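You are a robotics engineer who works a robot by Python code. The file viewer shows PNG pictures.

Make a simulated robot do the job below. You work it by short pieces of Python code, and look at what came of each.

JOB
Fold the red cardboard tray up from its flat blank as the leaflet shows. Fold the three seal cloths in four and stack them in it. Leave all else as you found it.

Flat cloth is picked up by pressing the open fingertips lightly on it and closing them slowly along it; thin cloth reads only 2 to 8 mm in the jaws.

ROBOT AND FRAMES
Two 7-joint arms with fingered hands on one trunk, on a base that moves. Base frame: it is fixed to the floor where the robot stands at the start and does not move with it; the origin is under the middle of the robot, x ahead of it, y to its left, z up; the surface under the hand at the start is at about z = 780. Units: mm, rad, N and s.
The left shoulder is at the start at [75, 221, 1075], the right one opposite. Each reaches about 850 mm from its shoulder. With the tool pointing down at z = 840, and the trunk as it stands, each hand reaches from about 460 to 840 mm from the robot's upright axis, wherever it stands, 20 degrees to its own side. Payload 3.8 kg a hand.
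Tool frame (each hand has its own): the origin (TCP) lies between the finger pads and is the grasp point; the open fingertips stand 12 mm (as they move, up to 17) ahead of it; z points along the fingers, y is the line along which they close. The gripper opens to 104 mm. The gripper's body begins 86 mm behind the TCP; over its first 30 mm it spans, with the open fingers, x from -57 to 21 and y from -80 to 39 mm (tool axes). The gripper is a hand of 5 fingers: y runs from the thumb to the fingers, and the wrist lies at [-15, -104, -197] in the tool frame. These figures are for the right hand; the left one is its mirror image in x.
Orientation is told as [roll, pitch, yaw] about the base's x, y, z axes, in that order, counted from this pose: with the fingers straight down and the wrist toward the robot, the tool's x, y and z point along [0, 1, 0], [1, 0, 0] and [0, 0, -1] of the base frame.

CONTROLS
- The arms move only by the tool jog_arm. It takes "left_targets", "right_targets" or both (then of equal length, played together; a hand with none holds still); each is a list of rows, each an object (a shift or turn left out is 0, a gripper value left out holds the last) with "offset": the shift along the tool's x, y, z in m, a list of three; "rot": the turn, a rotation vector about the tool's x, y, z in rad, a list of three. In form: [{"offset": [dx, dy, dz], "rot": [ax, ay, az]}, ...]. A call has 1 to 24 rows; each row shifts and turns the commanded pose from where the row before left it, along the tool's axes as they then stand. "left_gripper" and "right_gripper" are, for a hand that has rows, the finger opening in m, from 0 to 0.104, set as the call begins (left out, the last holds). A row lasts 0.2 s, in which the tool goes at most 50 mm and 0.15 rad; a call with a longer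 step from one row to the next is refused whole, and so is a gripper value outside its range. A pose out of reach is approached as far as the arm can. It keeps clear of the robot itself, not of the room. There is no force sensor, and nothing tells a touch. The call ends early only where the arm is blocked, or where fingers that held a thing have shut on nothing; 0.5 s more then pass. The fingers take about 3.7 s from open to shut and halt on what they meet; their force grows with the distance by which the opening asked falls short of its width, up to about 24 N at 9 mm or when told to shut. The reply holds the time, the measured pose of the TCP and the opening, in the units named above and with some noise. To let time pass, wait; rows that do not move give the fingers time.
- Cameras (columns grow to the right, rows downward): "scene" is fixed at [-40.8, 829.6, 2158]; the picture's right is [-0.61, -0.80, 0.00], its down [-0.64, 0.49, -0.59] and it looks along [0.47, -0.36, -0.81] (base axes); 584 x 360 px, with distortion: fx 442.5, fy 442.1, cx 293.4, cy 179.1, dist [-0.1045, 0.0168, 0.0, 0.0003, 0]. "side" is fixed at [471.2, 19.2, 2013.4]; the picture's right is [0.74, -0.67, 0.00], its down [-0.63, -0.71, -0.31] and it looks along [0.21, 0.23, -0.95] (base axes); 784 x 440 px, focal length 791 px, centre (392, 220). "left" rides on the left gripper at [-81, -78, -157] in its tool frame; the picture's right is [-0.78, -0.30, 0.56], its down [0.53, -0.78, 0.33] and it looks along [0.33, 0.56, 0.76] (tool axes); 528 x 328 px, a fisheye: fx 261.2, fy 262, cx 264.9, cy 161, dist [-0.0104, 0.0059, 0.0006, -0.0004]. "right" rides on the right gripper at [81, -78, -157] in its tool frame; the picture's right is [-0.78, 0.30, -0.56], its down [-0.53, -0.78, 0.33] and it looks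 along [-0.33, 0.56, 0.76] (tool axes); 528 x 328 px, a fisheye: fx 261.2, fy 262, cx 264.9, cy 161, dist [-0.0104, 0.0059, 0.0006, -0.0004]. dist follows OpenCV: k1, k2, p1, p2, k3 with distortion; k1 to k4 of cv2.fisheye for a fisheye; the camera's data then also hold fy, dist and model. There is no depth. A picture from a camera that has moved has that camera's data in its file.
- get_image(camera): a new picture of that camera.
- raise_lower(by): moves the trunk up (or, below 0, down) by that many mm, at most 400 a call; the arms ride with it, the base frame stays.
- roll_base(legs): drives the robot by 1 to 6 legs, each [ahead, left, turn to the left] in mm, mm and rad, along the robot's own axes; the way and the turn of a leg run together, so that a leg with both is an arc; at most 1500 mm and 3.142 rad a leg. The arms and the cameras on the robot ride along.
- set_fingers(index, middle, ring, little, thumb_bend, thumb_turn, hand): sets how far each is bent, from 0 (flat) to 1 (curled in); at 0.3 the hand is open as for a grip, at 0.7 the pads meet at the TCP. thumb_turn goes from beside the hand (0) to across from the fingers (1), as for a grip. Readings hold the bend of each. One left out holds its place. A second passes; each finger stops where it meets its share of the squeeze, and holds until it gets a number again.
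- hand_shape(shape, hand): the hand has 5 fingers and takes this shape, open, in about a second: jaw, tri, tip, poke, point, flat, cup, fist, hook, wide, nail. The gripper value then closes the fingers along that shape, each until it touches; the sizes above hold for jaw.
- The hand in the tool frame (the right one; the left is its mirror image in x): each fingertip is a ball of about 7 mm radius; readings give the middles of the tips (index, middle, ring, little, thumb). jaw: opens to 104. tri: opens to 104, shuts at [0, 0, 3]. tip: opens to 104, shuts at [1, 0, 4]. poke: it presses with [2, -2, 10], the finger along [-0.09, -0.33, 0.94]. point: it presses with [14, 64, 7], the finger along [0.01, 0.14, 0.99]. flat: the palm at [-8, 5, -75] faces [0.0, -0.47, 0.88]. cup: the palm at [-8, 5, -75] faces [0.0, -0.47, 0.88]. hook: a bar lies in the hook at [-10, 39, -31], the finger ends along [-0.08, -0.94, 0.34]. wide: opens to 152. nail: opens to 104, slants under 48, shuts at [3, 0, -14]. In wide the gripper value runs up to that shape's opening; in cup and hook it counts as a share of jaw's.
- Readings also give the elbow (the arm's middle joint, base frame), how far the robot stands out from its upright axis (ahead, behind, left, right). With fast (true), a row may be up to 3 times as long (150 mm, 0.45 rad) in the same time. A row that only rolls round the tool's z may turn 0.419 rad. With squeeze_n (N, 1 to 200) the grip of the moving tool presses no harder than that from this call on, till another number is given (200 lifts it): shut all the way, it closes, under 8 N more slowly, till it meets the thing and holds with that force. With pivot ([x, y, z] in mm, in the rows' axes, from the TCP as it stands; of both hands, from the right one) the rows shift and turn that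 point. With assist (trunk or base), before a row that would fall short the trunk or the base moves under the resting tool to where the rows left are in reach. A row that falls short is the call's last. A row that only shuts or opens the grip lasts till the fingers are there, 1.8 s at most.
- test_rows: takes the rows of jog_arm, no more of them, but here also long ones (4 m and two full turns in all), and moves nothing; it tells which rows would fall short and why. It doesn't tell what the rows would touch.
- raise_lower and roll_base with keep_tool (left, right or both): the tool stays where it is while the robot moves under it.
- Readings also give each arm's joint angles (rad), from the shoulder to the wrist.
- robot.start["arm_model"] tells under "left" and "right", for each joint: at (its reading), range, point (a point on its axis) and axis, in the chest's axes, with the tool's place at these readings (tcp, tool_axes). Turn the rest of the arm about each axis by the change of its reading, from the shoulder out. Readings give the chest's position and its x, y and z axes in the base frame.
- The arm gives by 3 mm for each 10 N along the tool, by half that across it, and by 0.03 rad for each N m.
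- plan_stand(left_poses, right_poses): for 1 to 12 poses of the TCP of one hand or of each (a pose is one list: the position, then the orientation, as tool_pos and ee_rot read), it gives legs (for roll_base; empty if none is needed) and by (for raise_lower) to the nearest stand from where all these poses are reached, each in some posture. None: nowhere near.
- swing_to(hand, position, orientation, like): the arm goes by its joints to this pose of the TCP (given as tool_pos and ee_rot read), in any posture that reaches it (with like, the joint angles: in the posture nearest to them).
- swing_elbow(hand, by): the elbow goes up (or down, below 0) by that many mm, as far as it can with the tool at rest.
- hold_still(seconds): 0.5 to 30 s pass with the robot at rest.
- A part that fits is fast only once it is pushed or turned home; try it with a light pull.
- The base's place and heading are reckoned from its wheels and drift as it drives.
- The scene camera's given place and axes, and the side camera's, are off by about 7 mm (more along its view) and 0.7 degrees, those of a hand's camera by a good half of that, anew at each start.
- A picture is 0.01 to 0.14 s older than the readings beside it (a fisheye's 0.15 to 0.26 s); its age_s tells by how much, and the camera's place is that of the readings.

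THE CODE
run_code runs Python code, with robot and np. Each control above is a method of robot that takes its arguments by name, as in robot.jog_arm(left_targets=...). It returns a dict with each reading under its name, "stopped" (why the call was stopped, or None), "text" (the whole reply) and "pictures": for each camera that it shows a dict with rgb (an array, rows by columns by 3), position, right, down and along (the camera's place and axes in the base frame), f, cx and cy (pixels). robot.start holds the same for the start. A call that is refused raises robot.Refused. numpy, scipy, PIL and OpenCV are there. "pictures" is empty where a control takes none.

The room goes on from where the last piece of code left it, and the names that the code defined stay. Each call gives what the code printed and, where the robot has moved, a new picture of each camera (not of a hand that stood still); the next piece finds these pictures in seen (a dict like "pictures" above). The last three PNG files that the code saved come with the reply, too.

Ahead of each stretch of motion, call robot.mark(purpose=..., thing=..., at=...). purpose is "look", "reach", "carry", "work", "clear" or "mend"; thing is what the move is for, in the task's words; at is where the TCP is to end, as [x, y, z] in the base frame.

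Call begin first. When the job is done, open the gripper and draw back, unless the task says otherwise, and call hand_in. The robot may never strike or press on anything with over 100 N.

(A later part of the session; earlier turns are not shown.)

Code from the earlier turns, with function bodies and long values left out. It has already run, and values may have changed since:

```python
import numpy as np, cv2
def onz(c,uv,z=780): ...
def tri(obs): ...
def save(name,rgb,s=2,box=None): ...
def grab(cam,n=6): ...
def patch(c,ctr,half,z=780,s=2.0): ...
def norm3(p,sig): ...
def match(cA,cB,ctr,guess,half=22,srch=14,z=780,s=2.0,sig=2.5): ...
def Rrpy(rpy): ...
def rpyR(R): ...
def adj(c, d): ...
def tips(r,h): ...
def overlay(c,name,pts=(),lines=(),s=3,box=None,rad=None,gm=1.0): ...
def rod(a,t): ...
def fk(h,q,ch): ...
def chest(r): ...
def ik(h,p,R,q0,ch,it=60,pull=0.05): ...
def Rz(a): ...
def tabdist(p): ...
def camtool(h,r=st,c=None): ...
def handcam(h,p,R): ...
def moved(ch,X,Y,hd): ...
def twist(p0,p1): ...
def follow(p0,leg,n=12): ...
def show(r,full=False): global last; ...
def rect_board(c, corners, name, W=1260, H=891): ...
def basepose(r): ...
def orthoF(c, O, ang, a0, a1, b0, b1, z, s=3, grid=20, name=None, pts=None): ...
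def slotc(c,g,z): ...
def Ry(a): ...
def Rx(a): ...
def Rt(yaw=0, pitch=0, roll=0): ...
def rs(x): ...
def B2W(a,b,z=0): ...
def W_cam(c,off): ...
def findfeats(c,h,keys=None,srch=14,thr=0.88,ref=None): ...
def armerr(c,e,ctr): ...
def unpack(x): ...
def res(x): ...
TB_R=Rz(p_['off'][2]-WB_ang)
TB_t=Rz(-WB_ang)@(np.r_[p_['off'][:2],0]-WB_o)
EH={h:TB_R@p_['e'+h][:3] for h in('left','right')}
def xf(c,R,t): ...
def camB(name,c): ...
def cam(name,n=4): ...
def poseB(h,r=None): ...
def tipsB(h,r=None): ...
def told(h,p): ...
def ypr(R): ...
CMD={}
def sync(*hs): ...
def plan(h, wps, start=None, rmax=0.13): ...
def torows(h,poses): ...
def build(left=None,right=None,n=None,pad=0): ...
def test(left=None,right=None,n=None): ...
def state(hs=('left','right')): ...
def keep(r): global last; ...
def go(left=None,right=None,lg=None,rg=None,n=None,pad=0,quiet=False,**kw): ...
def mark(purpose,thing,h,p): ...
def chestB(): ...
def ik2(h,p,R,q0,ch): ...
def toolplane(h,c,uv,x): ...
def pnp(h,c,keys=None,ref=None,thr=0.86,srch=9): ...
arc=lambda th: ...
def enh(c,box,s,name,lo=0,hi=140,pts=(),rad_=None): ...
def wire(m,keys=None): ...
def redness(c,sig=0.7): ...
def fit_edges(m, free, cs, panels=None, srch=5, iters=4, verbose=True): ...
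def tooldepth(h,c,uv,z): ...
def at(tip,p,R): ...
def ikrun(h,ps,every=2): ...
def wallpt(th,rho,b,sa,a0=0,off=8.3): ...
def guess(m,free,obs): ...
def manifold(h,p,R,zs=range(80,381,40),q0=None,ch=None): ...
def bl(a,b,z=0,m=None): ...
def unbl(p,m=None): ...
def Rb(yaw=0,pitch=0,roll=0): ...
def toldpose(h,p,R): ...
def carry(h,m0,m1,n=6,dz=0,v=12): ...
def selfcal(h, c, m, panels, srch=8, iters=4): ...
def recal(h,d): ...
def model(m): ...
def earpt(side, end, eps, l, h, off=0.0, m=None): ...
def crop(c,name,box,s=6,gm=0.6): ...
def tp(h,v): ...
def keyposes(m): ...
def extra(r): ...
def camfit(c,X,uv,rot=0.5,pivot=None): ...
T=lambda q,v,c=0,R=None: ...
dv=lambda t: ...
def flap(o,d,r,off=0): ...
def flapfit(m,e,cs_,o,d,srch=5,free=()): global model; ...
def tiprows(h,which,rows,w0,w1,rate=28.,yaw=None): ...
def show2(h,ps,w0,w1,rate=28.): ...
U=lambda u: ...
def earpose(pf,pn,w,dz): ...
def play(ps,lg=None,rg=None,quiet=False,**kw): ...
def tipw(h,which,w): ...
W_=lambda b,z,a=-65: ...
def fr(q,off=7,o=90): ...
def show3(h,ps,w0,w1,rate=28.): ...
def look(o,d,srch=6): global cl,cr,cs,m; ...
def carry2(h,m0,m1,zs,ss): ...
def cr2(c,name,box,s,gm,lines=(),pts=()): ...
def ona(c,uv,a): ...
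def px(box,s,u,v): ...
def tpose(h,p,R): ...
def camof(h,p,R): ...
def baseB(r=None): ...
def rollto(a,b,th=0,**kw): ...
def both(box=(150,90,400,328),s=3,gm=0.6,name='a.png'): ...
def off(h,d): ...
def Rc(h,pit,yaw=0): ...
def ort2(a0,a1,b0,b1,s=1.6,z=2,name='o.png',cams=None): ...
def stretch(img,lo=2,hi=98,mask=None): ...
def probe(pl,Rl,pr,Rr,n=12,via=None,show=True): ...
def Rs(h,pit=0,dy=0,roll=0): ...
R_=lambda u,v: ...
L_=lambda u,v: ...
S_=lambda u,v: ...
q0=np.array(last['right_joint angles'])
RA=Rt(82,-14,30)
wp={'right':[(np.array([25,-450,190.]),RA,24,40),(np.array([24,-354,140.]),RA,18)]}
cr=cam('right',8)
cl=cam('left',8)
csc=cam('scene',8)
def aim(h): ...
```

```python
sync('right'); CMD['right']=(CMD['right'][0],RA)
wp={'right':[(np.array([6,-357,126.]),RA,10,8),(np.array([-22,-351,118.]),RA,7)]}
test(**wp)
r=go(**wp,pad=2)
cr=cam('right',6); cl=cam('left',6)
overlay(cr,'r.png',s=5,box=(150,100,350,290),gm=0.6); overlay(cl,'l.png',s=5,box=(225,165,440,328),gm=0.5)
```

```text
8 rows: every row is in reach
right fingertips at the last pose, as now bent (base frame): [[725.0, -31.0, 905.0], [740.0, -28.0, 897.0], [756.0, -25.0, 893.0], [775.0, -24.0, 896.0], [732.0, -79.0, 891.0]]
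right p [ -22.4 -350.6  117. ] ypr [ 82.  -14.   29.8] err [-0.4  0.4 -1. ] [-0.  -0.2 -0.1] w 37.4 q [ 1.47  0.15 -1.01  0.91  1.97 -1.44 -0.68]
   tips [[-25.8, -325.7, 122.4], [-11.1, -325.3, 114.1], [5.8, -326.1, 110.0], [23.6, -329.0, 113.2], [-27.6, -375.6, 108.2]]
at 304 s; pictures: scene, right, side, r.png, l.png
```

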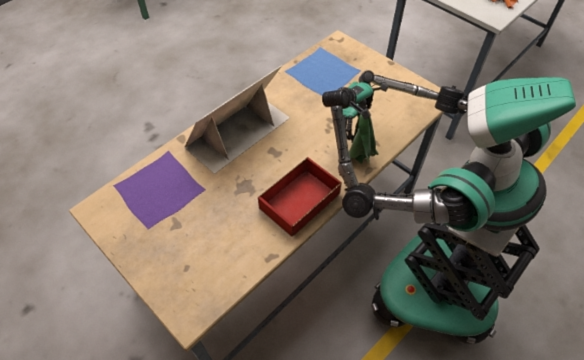

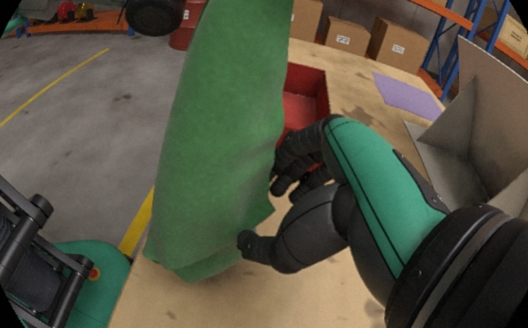

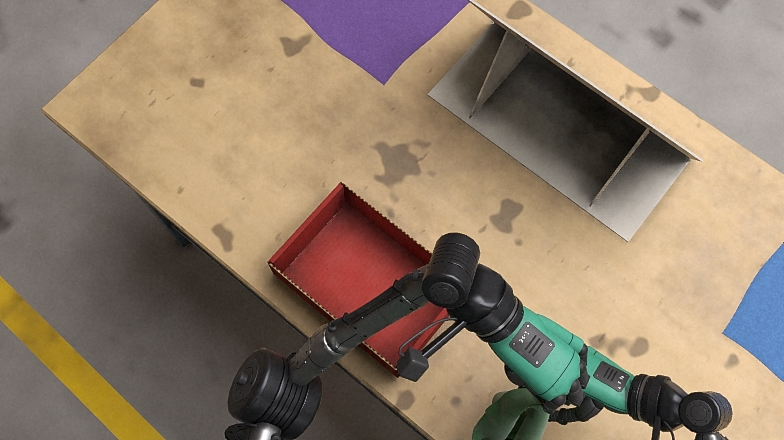

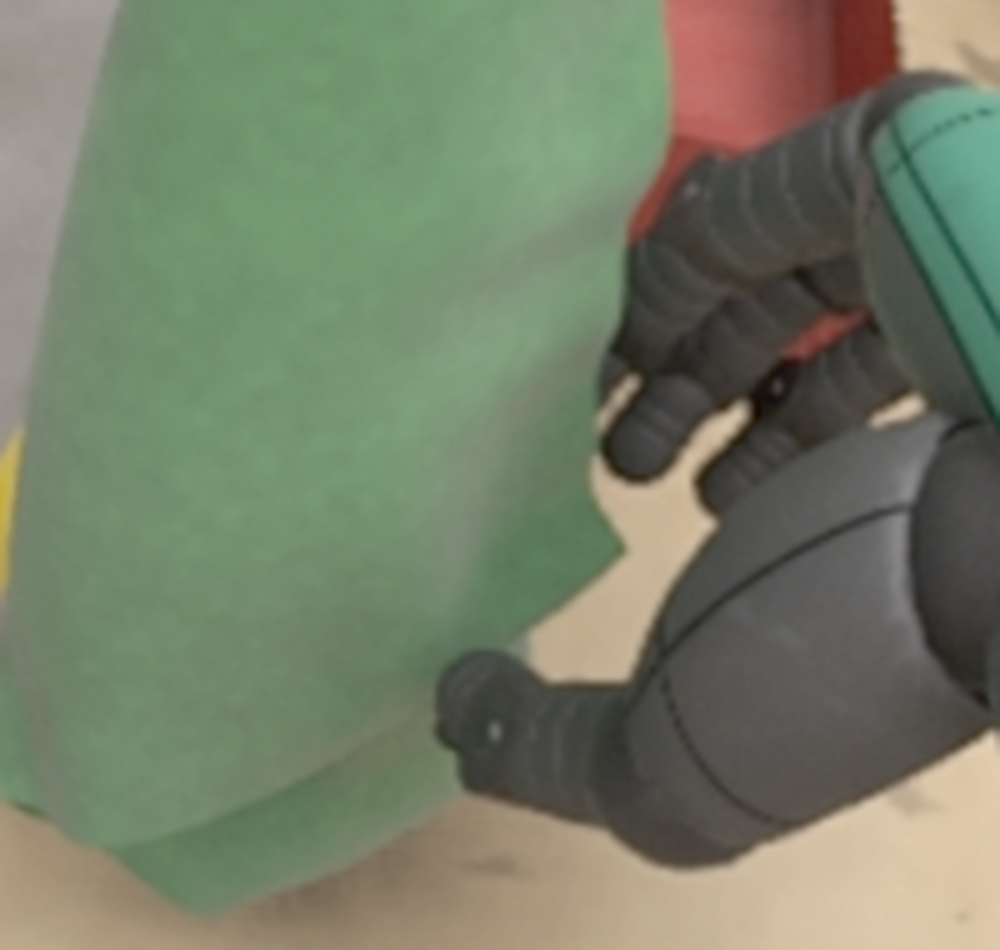

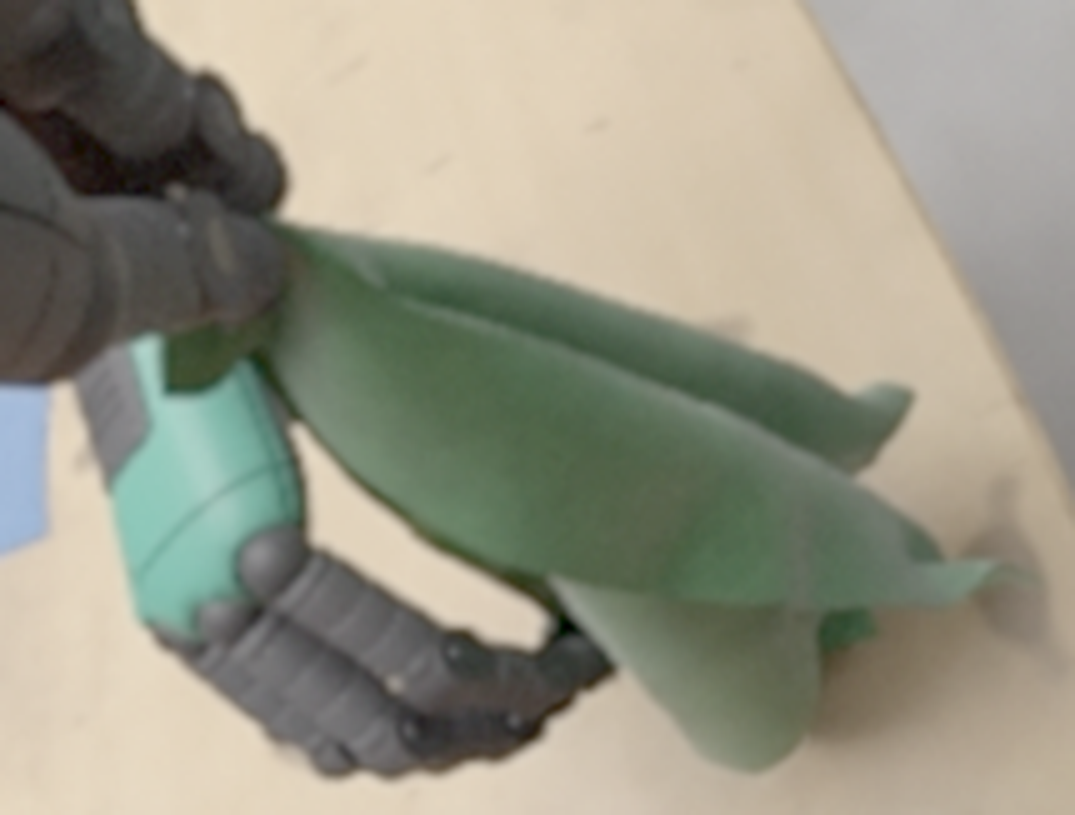

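```python
r=play({'right':[CMD['right']]*9},rg=0,squeeze_n=10)
cr=cam('right',4); overlay(cr,'r0.png',s=5,box=(150,100,350,290),gm=0.6)
wp={'right':[(np.array([-15,-385,140.]),Rt(84,-14,22),10,15),(np.array([-20,-425,175.]),Rt(88,-14,10),14)]}
mark('mend','green seal cloth',h='right',p=wp['right'][-1][0])
r=go(**wp,pad=3)
cr=cam('right',4); cl=cam('left',4); both(box=(60,0,380,328),s=2.4)
```

```text
right p [ -22.4 -350.6  117.3] ypr [ 82.  -14.   29.8] err [-0.4  0.4 -0.7] [-0.  -0.2 -0.1] w 0.0 q [ 1.47  0.15 -1.01  0.91  1.97 -1.44 -0.68]
   tips [[-29.6, -344.2, 117.2], [-15.5, -350.3, 107.8], [1.8, -350.7, 103.5], [20.6, -352.9, 106.2], [-25.9, -354.7, 112.3]]
right p [ -20.4 -424.   175.1] ypr [ 87.7 -14.   10.1] err [-0.4  1.   0.1] [-0.   0.1 -0.2] w 0.0 q [ 1.49  0.43 -0.93  1.32  1.88 -1.42 -0.69]
   tips [[-27.2, -417.8, 172.5], [-10.8, -423.9, 168.4], [7.0, -423.9, 170.0], [23.9, -425.7, 178.7], [-22.0, -428.3, 169.4]]
at 311 s; pictures: scene, right, side, r0.png, a.png
```

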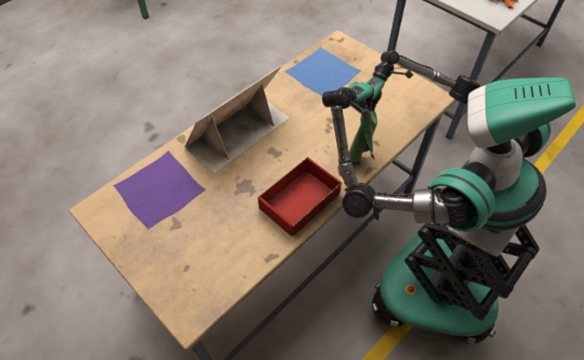

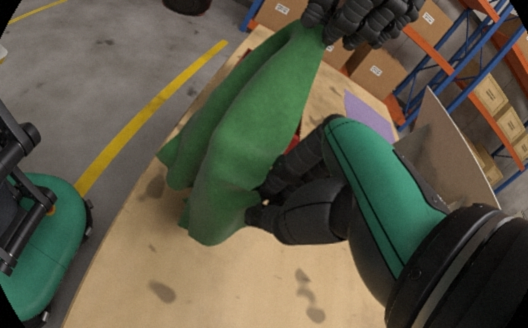

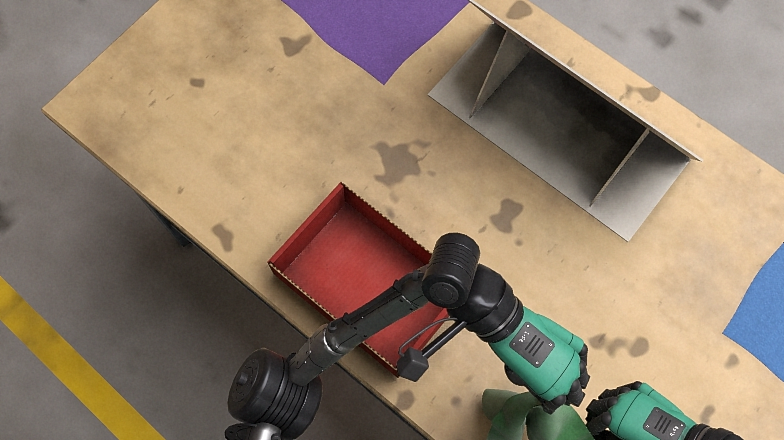

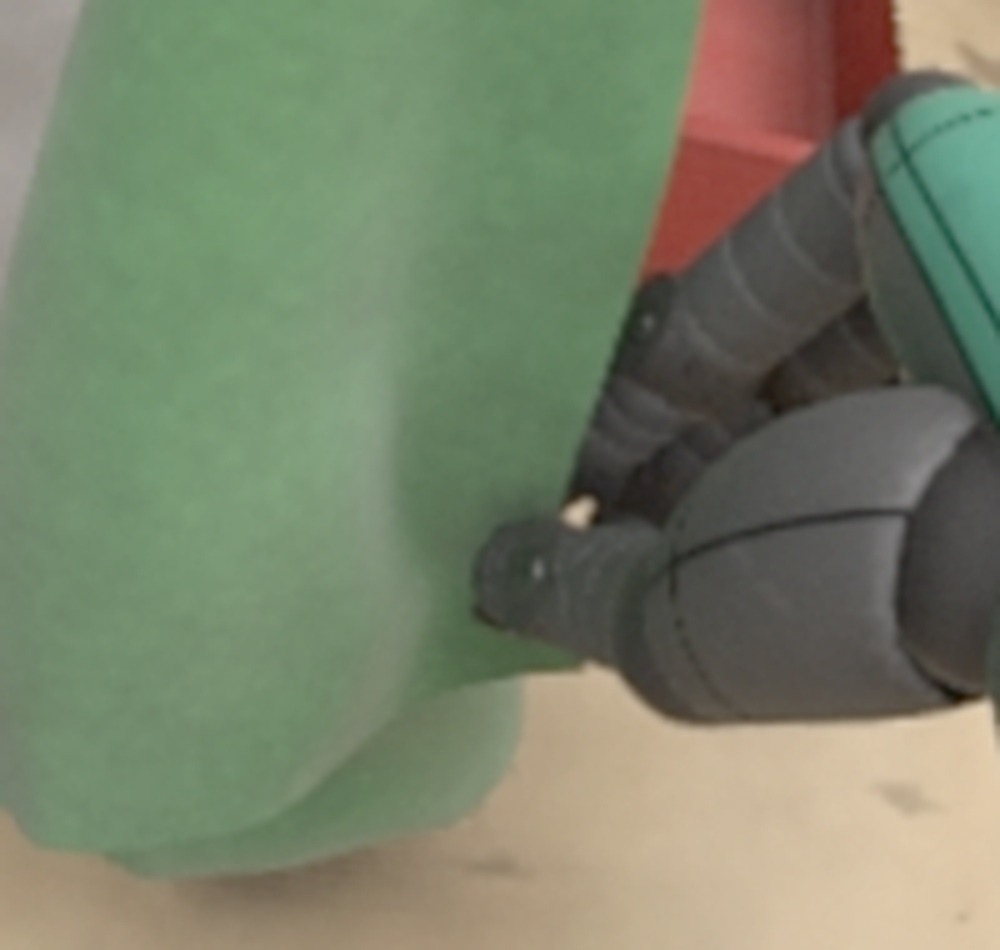

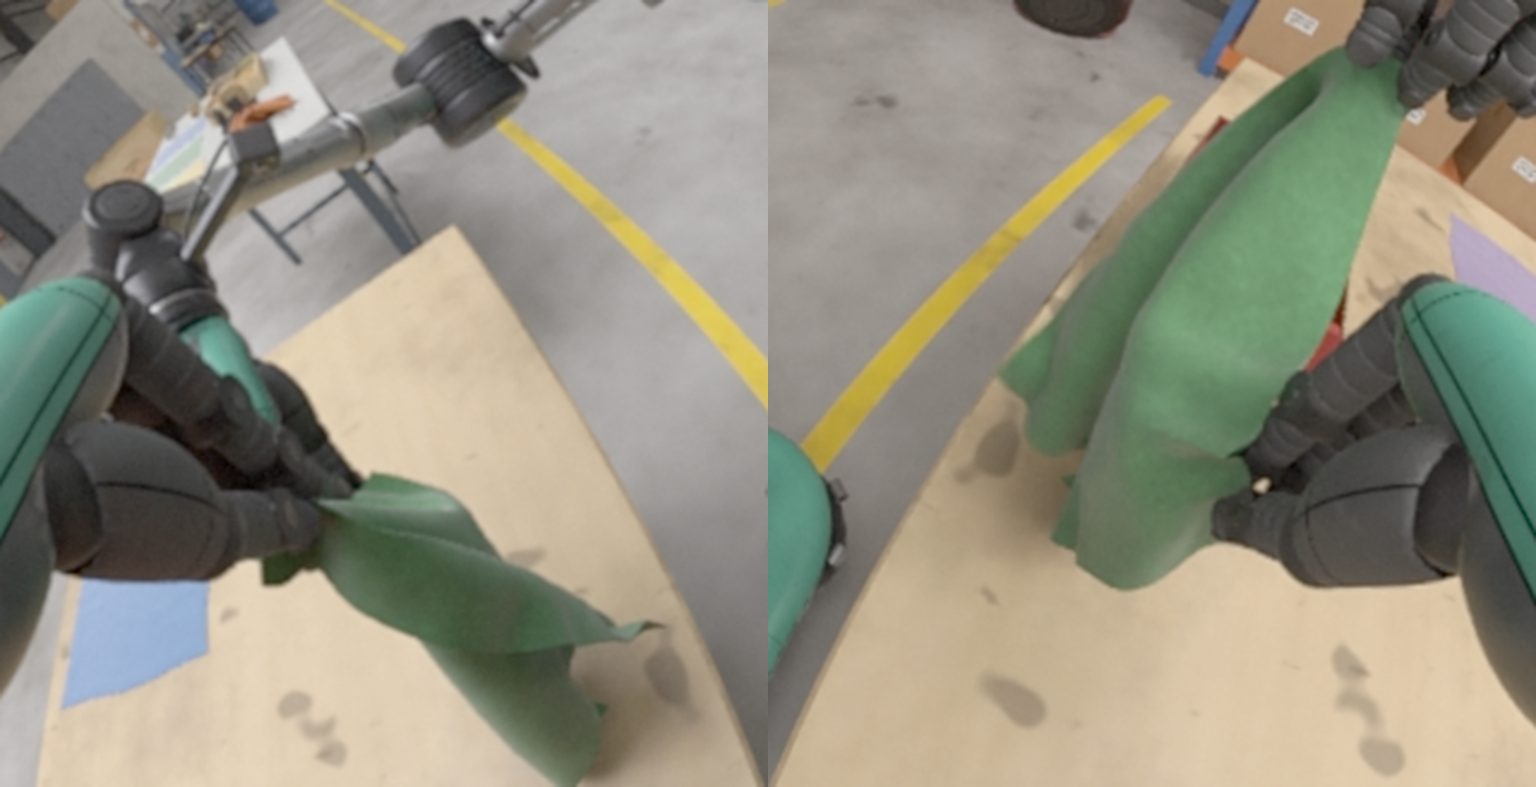

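```python
wp={'right':[(np.array([-33,-482,225.]),Rt(90,-18,3),16,30),(np.array([-45,-507,292.]),Rs('right',-22),15)]}
mark('mend','green seal cloth',h='right',p=wp['right'][-1][0])
r=go(**wp,pad=5)
cr=cam('right',4); cl=cam('left',4); csc=cam('scene',6); both(box=(60,0,380,328),s=2.4); crop(csc,'sc.png',(310,50,460,190),7,0.7)
```

```text
right p [ -46.1 -506.   291.8] ypr [ 90.  -22.1  -0.1] err [-1.1  1.  -0.2] [ 0.1 -0.1 -0.1] w 0.0 q [ 1.52  0.67 -0.71  1.54  2.01 -1.46 -0.68]
   tips [[-53.3, -498.5, 288.7], [-35.4, -505.2, 286.9], [-18.2, -505.9, 291.5], [-3.0, -509.4, 302.6], [-46.7, -509.4, 285.4]]
at 315 s; pictures: scene, right, side, a.png, sc.png
```

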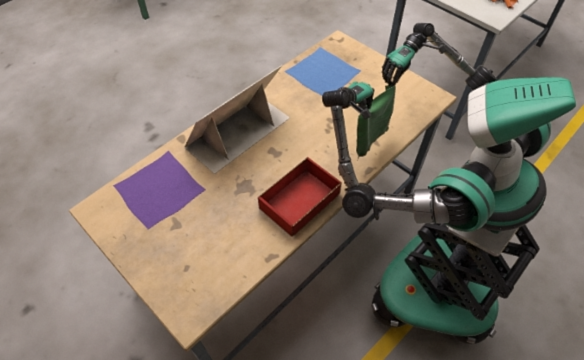

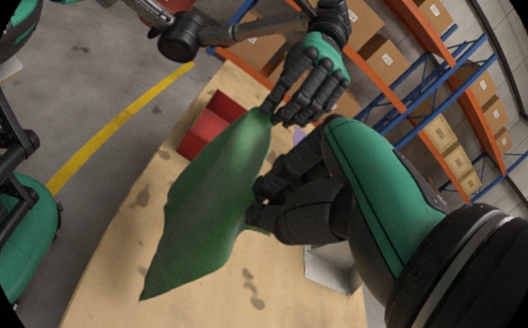

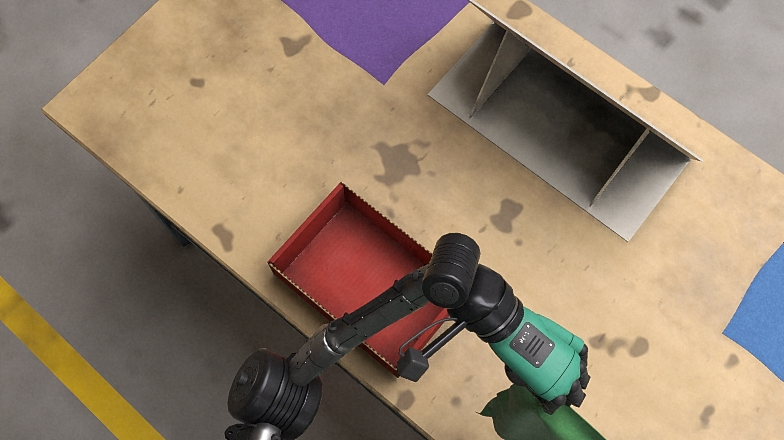

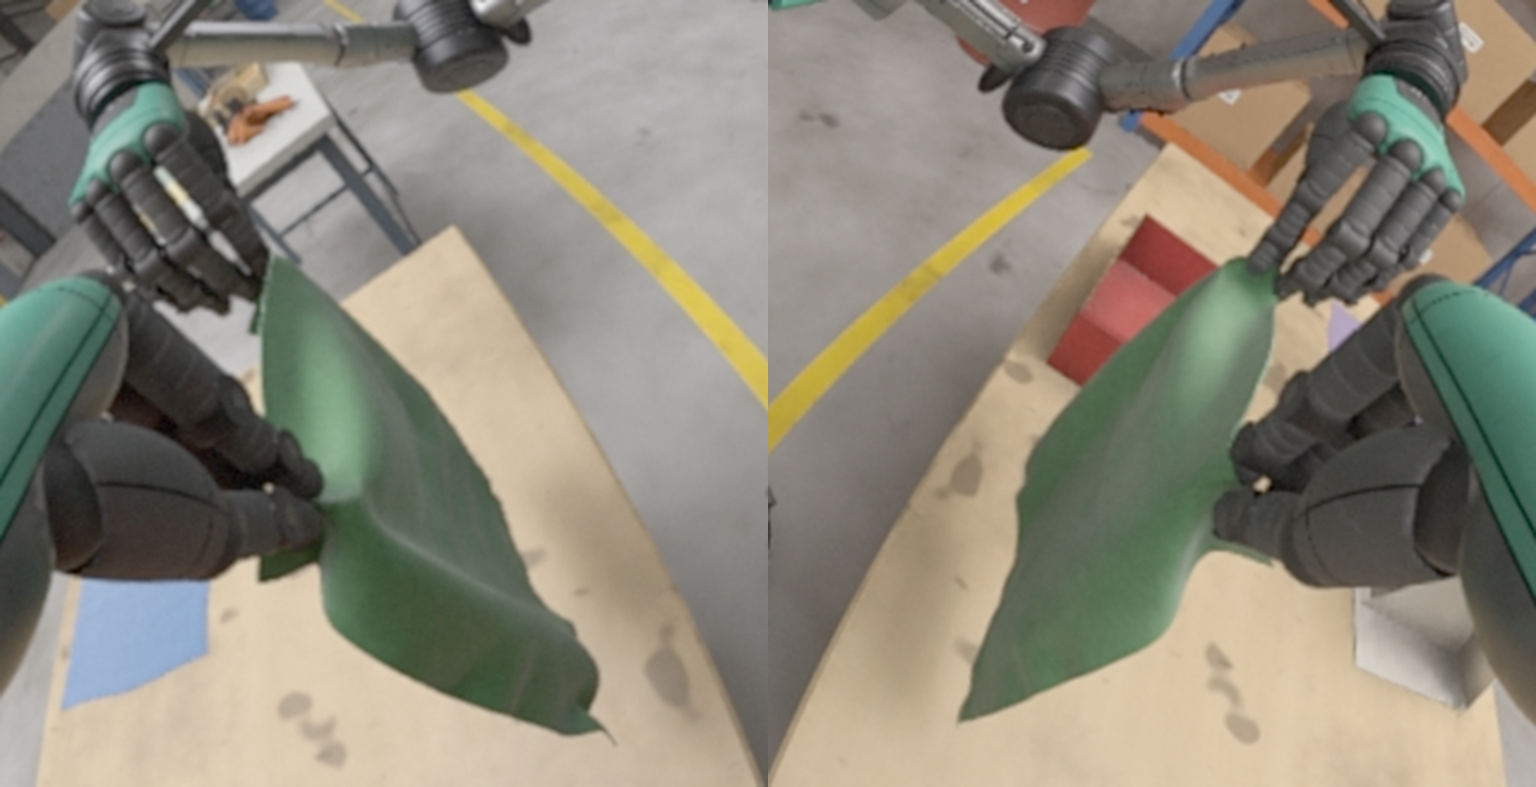

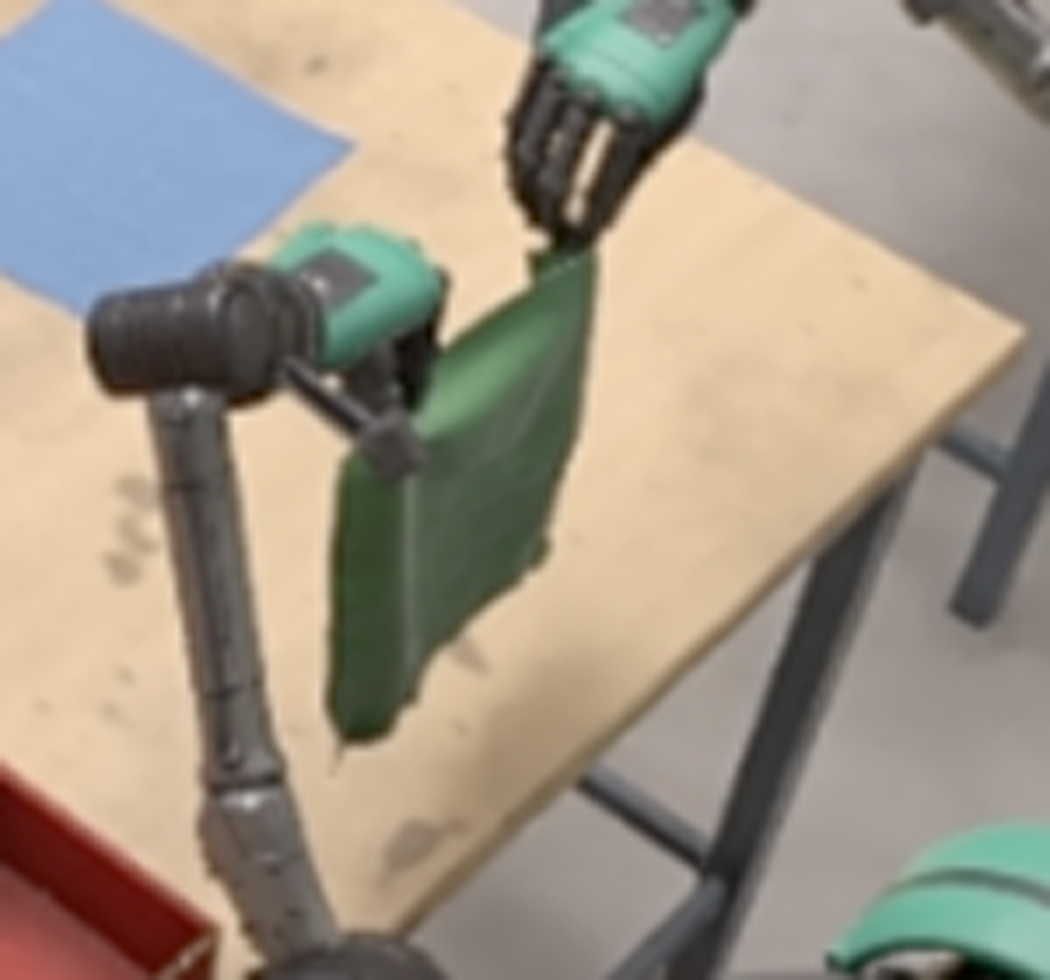

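```python
cr=cam('right',6); cl=cam('left',6); csc=cam('scene',8); cs=cam('side',4)
L_=lambda u,v:px((148,0),2.4,u,v); R_=lambda u,v:px((60,0),2.4,u-768,v); S_=lambda u,v:px((310,50),7,u,v)
for nm,ob in dict(C1=[(cl,L_(612,742)),(csc,S_(333,772))],C1b=[(cl,L_(612,742)),(cs,(479,413))],wing=[(cl,L_(325,612)),(csc,S_(342,462))],crease=[(cl,L_(595,665)),(csc,S_(412,700))],C2=[(cr,R_(960,720)),(csc,S_(548,545))],C2b=[(cr,R_(960,720)),(cl,L_(497,500))],rs=[(cr,R_(1170,628)),(cl,L_(420,378))]).items():
    X,e=tri(ob); print(nm,np.round(X),np.round(e,1))
crop(cl,'l.png',(240,90,420,328),4.5,0.5); crop(cs,'s.png',(460,350,620,440),7,0.6)
```

```text
C1 [ -81. -293.   73.] [2.6 0.8]
C1b [ -73. -302.   31.] [0.7 0.6]
wing [ -50. -304.  281.] [1.4 0.3]
crease [ -96. -325.  118.] [7.3 2.2]
C2 [ -61. -531.   52.] [0.7 0.2]
C2b [ -56. -520.   16.] [0.1 0.1]
rs [ -47. -499.  192.] [28.8 20.4]
at 315 s; pictures: l.png, s.png
```

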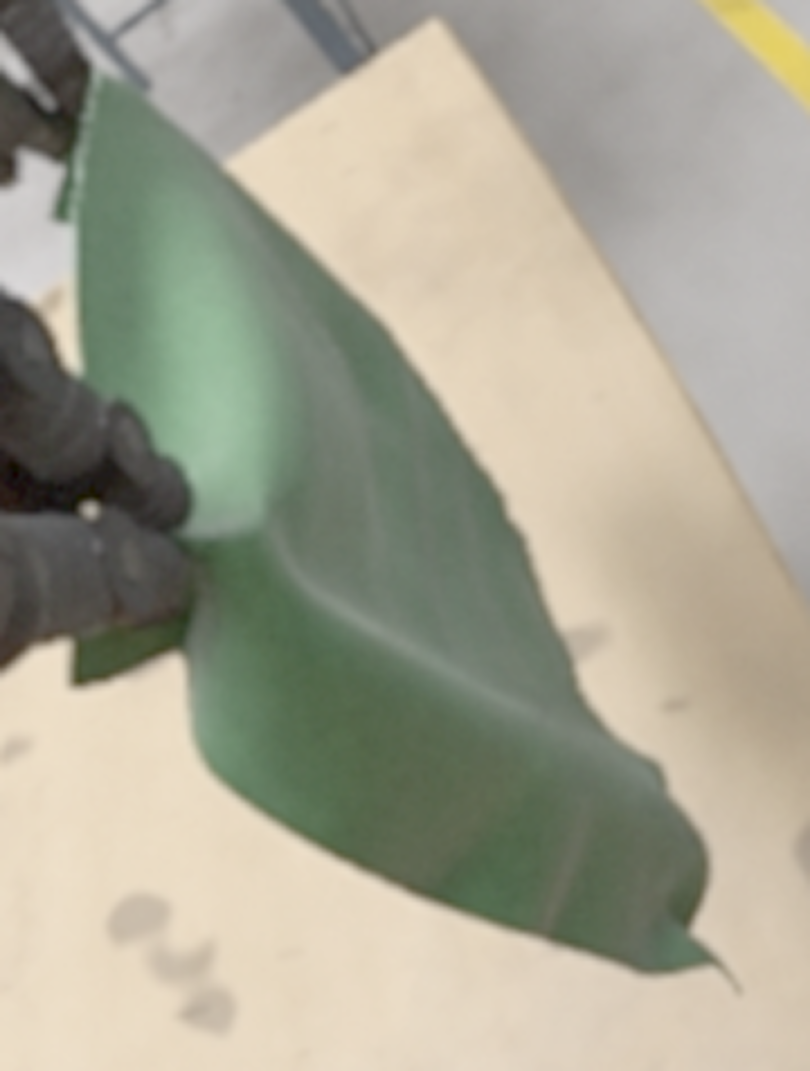

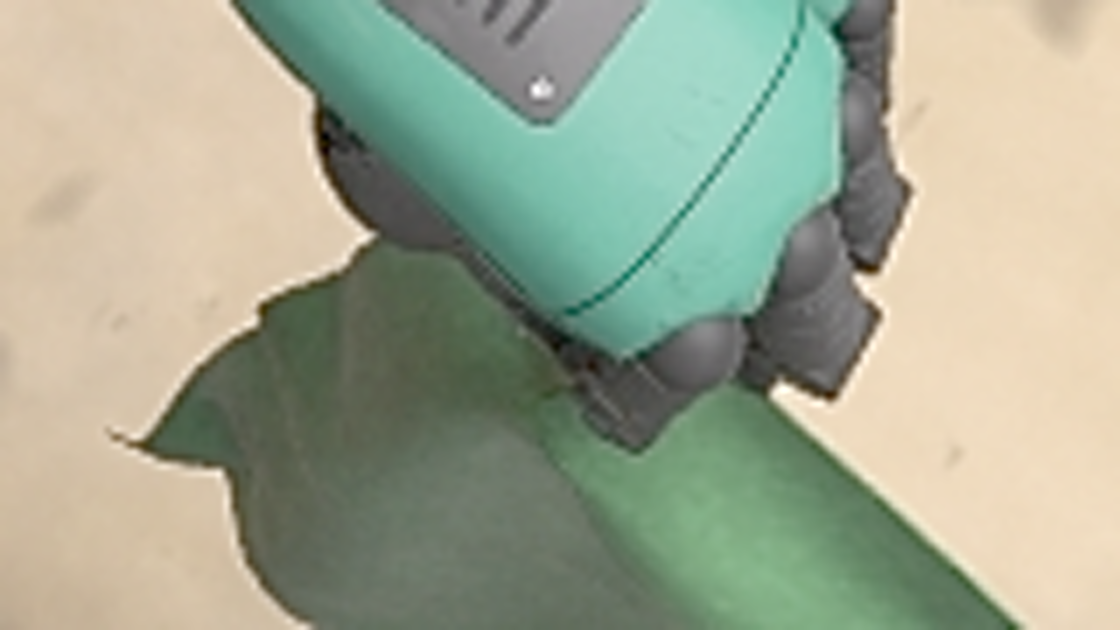

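```python
wp={}
for h,sg in(('left',1),('right',-1)):
    b=-424+sg*83.5; P=lambda a,z:np.array([a,b,z],float)
    wp[h]=[(P(-100,272),Rs(h,-22),14,18),(P(-60,218),Rs(h,-20,5*sg),16,20),(P(40,108),Rs(h,-14,14*sg),18,20),(P(105,42),Rs(h,-10,22*sg),15,20),(P(138,17),Rs(h,-6,26*sg),10)]
ps=build(**wp); print(len(ps['left']))
r=robot.test_rows(**{h+'_targets':torows(h,ps[h][::2]+ps[h][-1:]) for h in ps}); print(r['text'][:300])
mark('mend','green seal cloth',h='right',p=wp['right'][-1][0])
r=go(**wp,pad=2)
cr=cam('right',4); cl=cam('left',4); cs=cam('side',4); both(box=(20,0,380,328),s=2.2); ort2(-160,190,-590,-250,s=2.2,z=2)
```

```text
27
every row is in reach
left fingertips at the last pose, as now bent (base frame): [[879.0, -31.0, 793.0], [894.0, -20.0, 791.0], [904.0, -8.0, 797.0], [917.0, 1.0, 809.0], [878.0, -19.0, 791.0]]
right fingertips at the last pose, as now bent (base frame): [[914.0, -173.0, 795.0], [928.0, -184.0, 795
left p [ 138.2 -339.8   17.5] ypr [-64.2  -6.2  -0.1] err [0.2 0.7 0.5] [-0.2  0.  -0.2] w 0.0 q [ 1.3   0.25 -0.65  0.84  1.26 -1.22 -0.9 ]
   tips [[132.8, -345.7, 14.7], [150.3, -337.5, 11.4], [162.1, -327.3, 17.2], [177.0, -321.7, 29.6], [135.8, -333.4, 11.8]]
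right p [ 138.3 -506.7   17.1] ypr [64.  -6.2 -0. ] err [0.3 0.8 0.1] [ 0.2 -0.1 -0. ] w 0.0 q [ 1.44  0.28 -0.97  0.74  1.55 -1.1  -0.91]
   tips [[136.4, -497.4, 12.7], [147.7, -511.9, 12.1], [163.3, -519.0, 16.7], [176.9, -525.9, 28.4], [136.0, -510.3, 12.5]]
at 322 s; pictures: scene, right, left, side, a.png, _o.png, o.png
```

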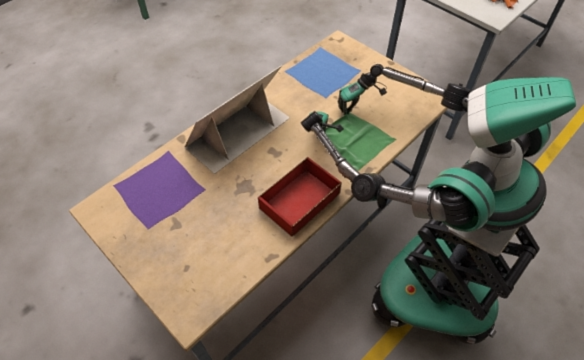

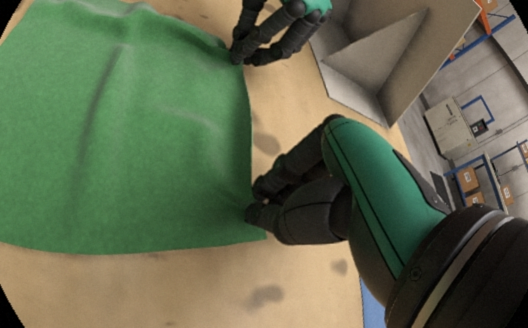

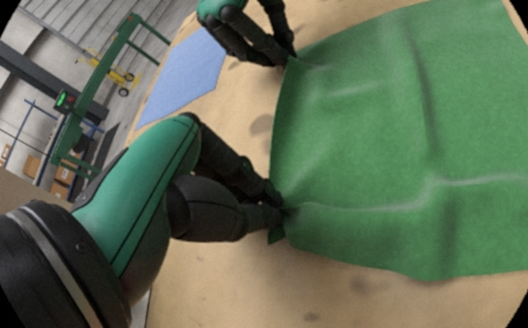

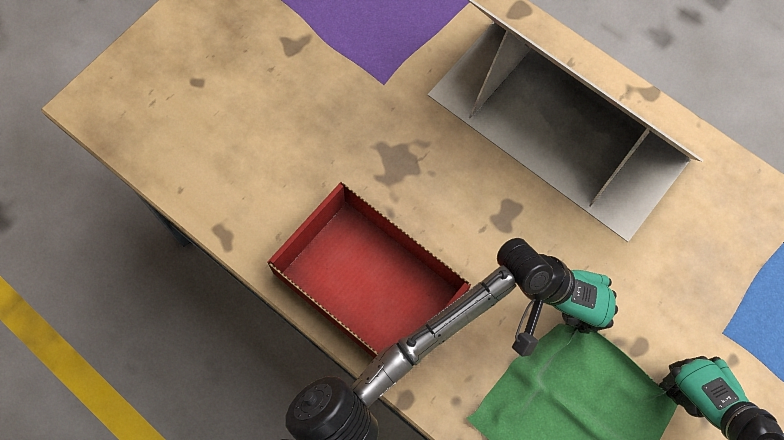

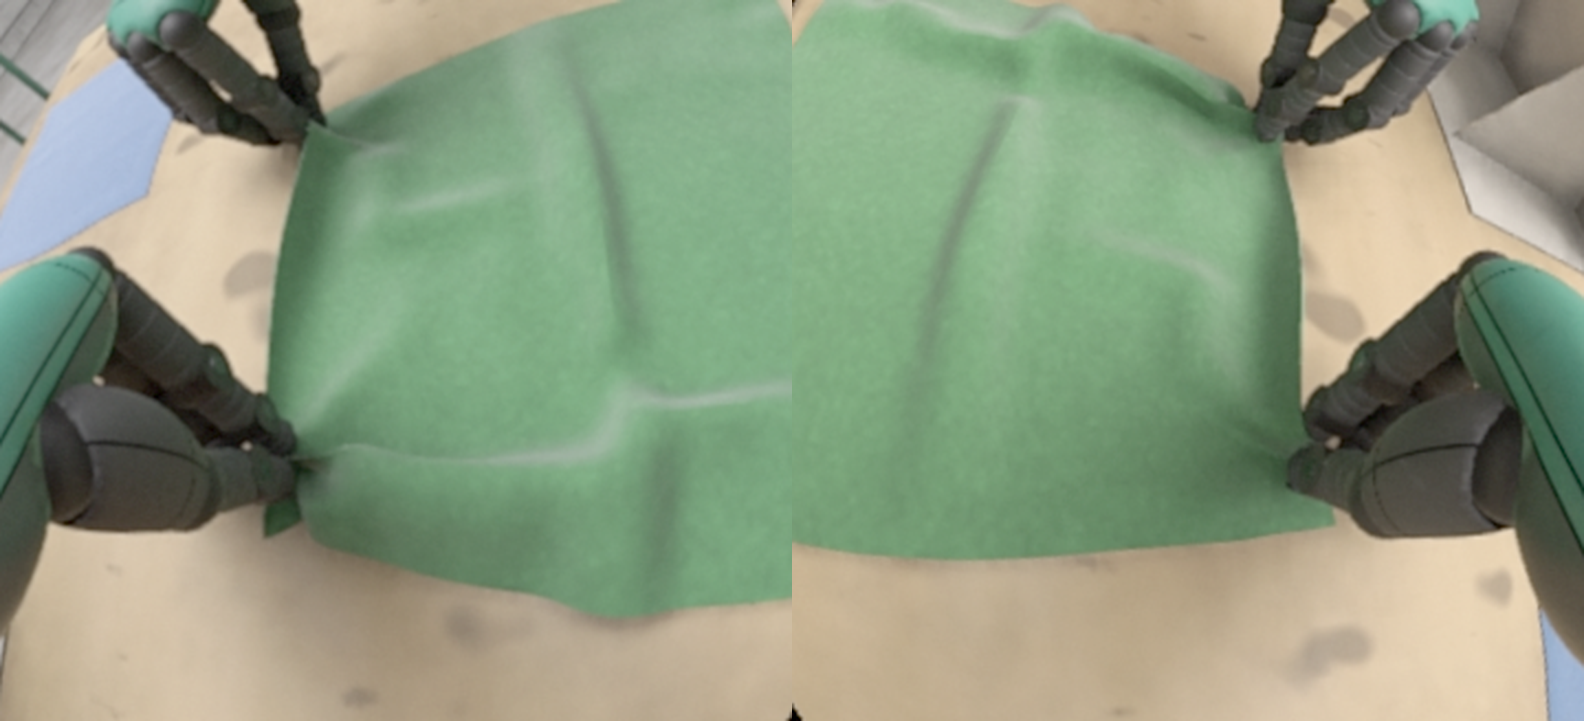

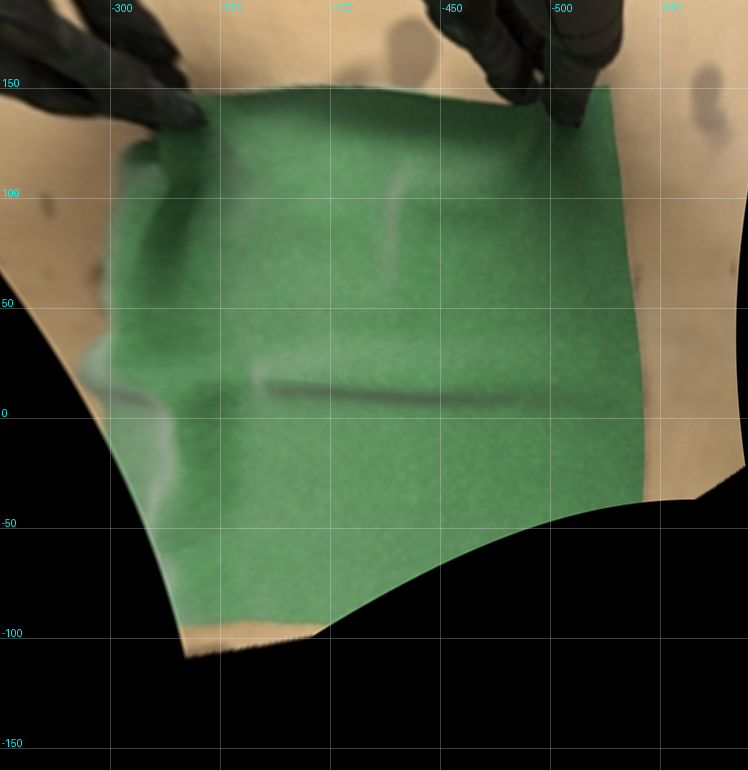

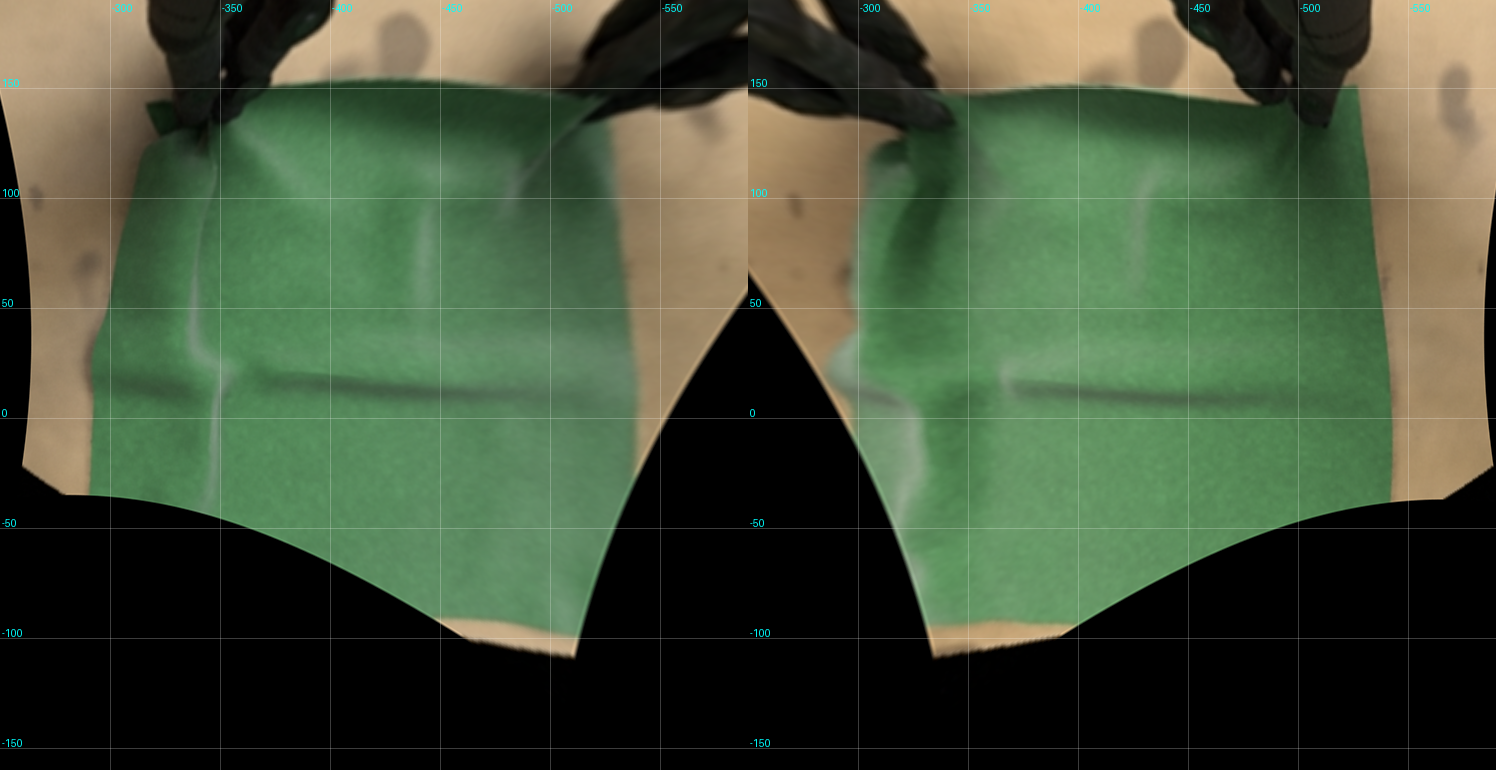

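```python
RL=Rt(-72); RR=Rt(72)
pl_=np.array([142,-340.5,9.5]); pr_=np.array([141,-507.5,11.])
mark('mend','green seal cloth',h='left',p=pl_+[8,24,0])
play({'left':[(pl_+[-2,0,4],Rt(-68,-3)),(pl_,RL),(pl_,RL)],'right':[(pr_+[-2,0,3],Rt(68,-3)),(pr_,RR),(pr_,RR)]})
ps={'left':[(pl_+np.array([6,24,0])*min(1,(i+1)/7),RL) for i in range(8)],'right':[(pr_+np.array([4,-13,0])*min(1,(i+1)/5),RR) for i in range(8)]}
play(ps,lg=40,rg=24,squeeze_n=12)
cr=cam('right',4); cl=cam('left',4); ort2(-120,190,-590,-250,s=2.2,z=2)
```

```text
left p [ 141.8 -340.8   12.3] ypr [-72.1  -0.1   0.1] err [-0.2 -0.3  2.8] [-0.1 -0.1 -0.1] w 0.0 q [ 1.47  0.1  -0.69  0.46  1.26 -1.3  -1.14]
   tips [[135.5, -345.5, 9.2], [154.0, -340.2, 6.5], [167.2, -331.6, 12.2], [183.1, -329.4, 24.5], [140.2, -333.5, 7.4]]
right p [ 137.9 -505.7   12.4] ypr [72.   0.2 -0.2] err [-3.1  1.8  1.4] [-0.2 -0.2 -0. ] w 0.0 q [ 1.61  0.02 -0.98  0.2   1.57 -1.23 -1.24]
   tips [[133.5, -496.5, 7.8], [147.8, -508.6, 8.2], [164.4, -514.5, 12.2], [179.1, -518.2, 23.8], [135.1, -510.3, 9.3]]
note None ['right hand out of reach, approached as far as the arm can: row 1 (row 1: the arm is stretched; short by 4.0 mm and 0.0 rad)']
left p [ 143.1 -336.    10.5] ypr [-72.    0.1   0. ] err [ -4.9 -19.5   1. ] [ 0.1  0.  -0. ] w 20.1 q [ 1.48  0.1  -0.69  0.42  1.26 -1.3  -1.16]
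   tips [[142.8, -356.2, 5.4], [160.2, -355.3, 6.7], [176.8, -346.5, 9.5], [191.7, -345.1, 21.1], [135.3, -315.4, 5.8]]
right p [ 138.2 -507.6   11.9] ypr [71.9  0.3 -0.2] err [-6.8 12.9  0.9] [-0.3 -0.1 -0.1] w 15.3 q [ 1.61  0.02 -0.98  0.2   1.57 -1.23 -1.24]
   tips [[136.2, -491.5, 7.7], [153.9, -495.9, 7.9], [170.1, -500.7, 11.0], [185.0, -502.9, 23.9], [133.4, -522.8, 9.5]]
at 324 s; pictures: scene, right, left, side, _o.png, o.png
```

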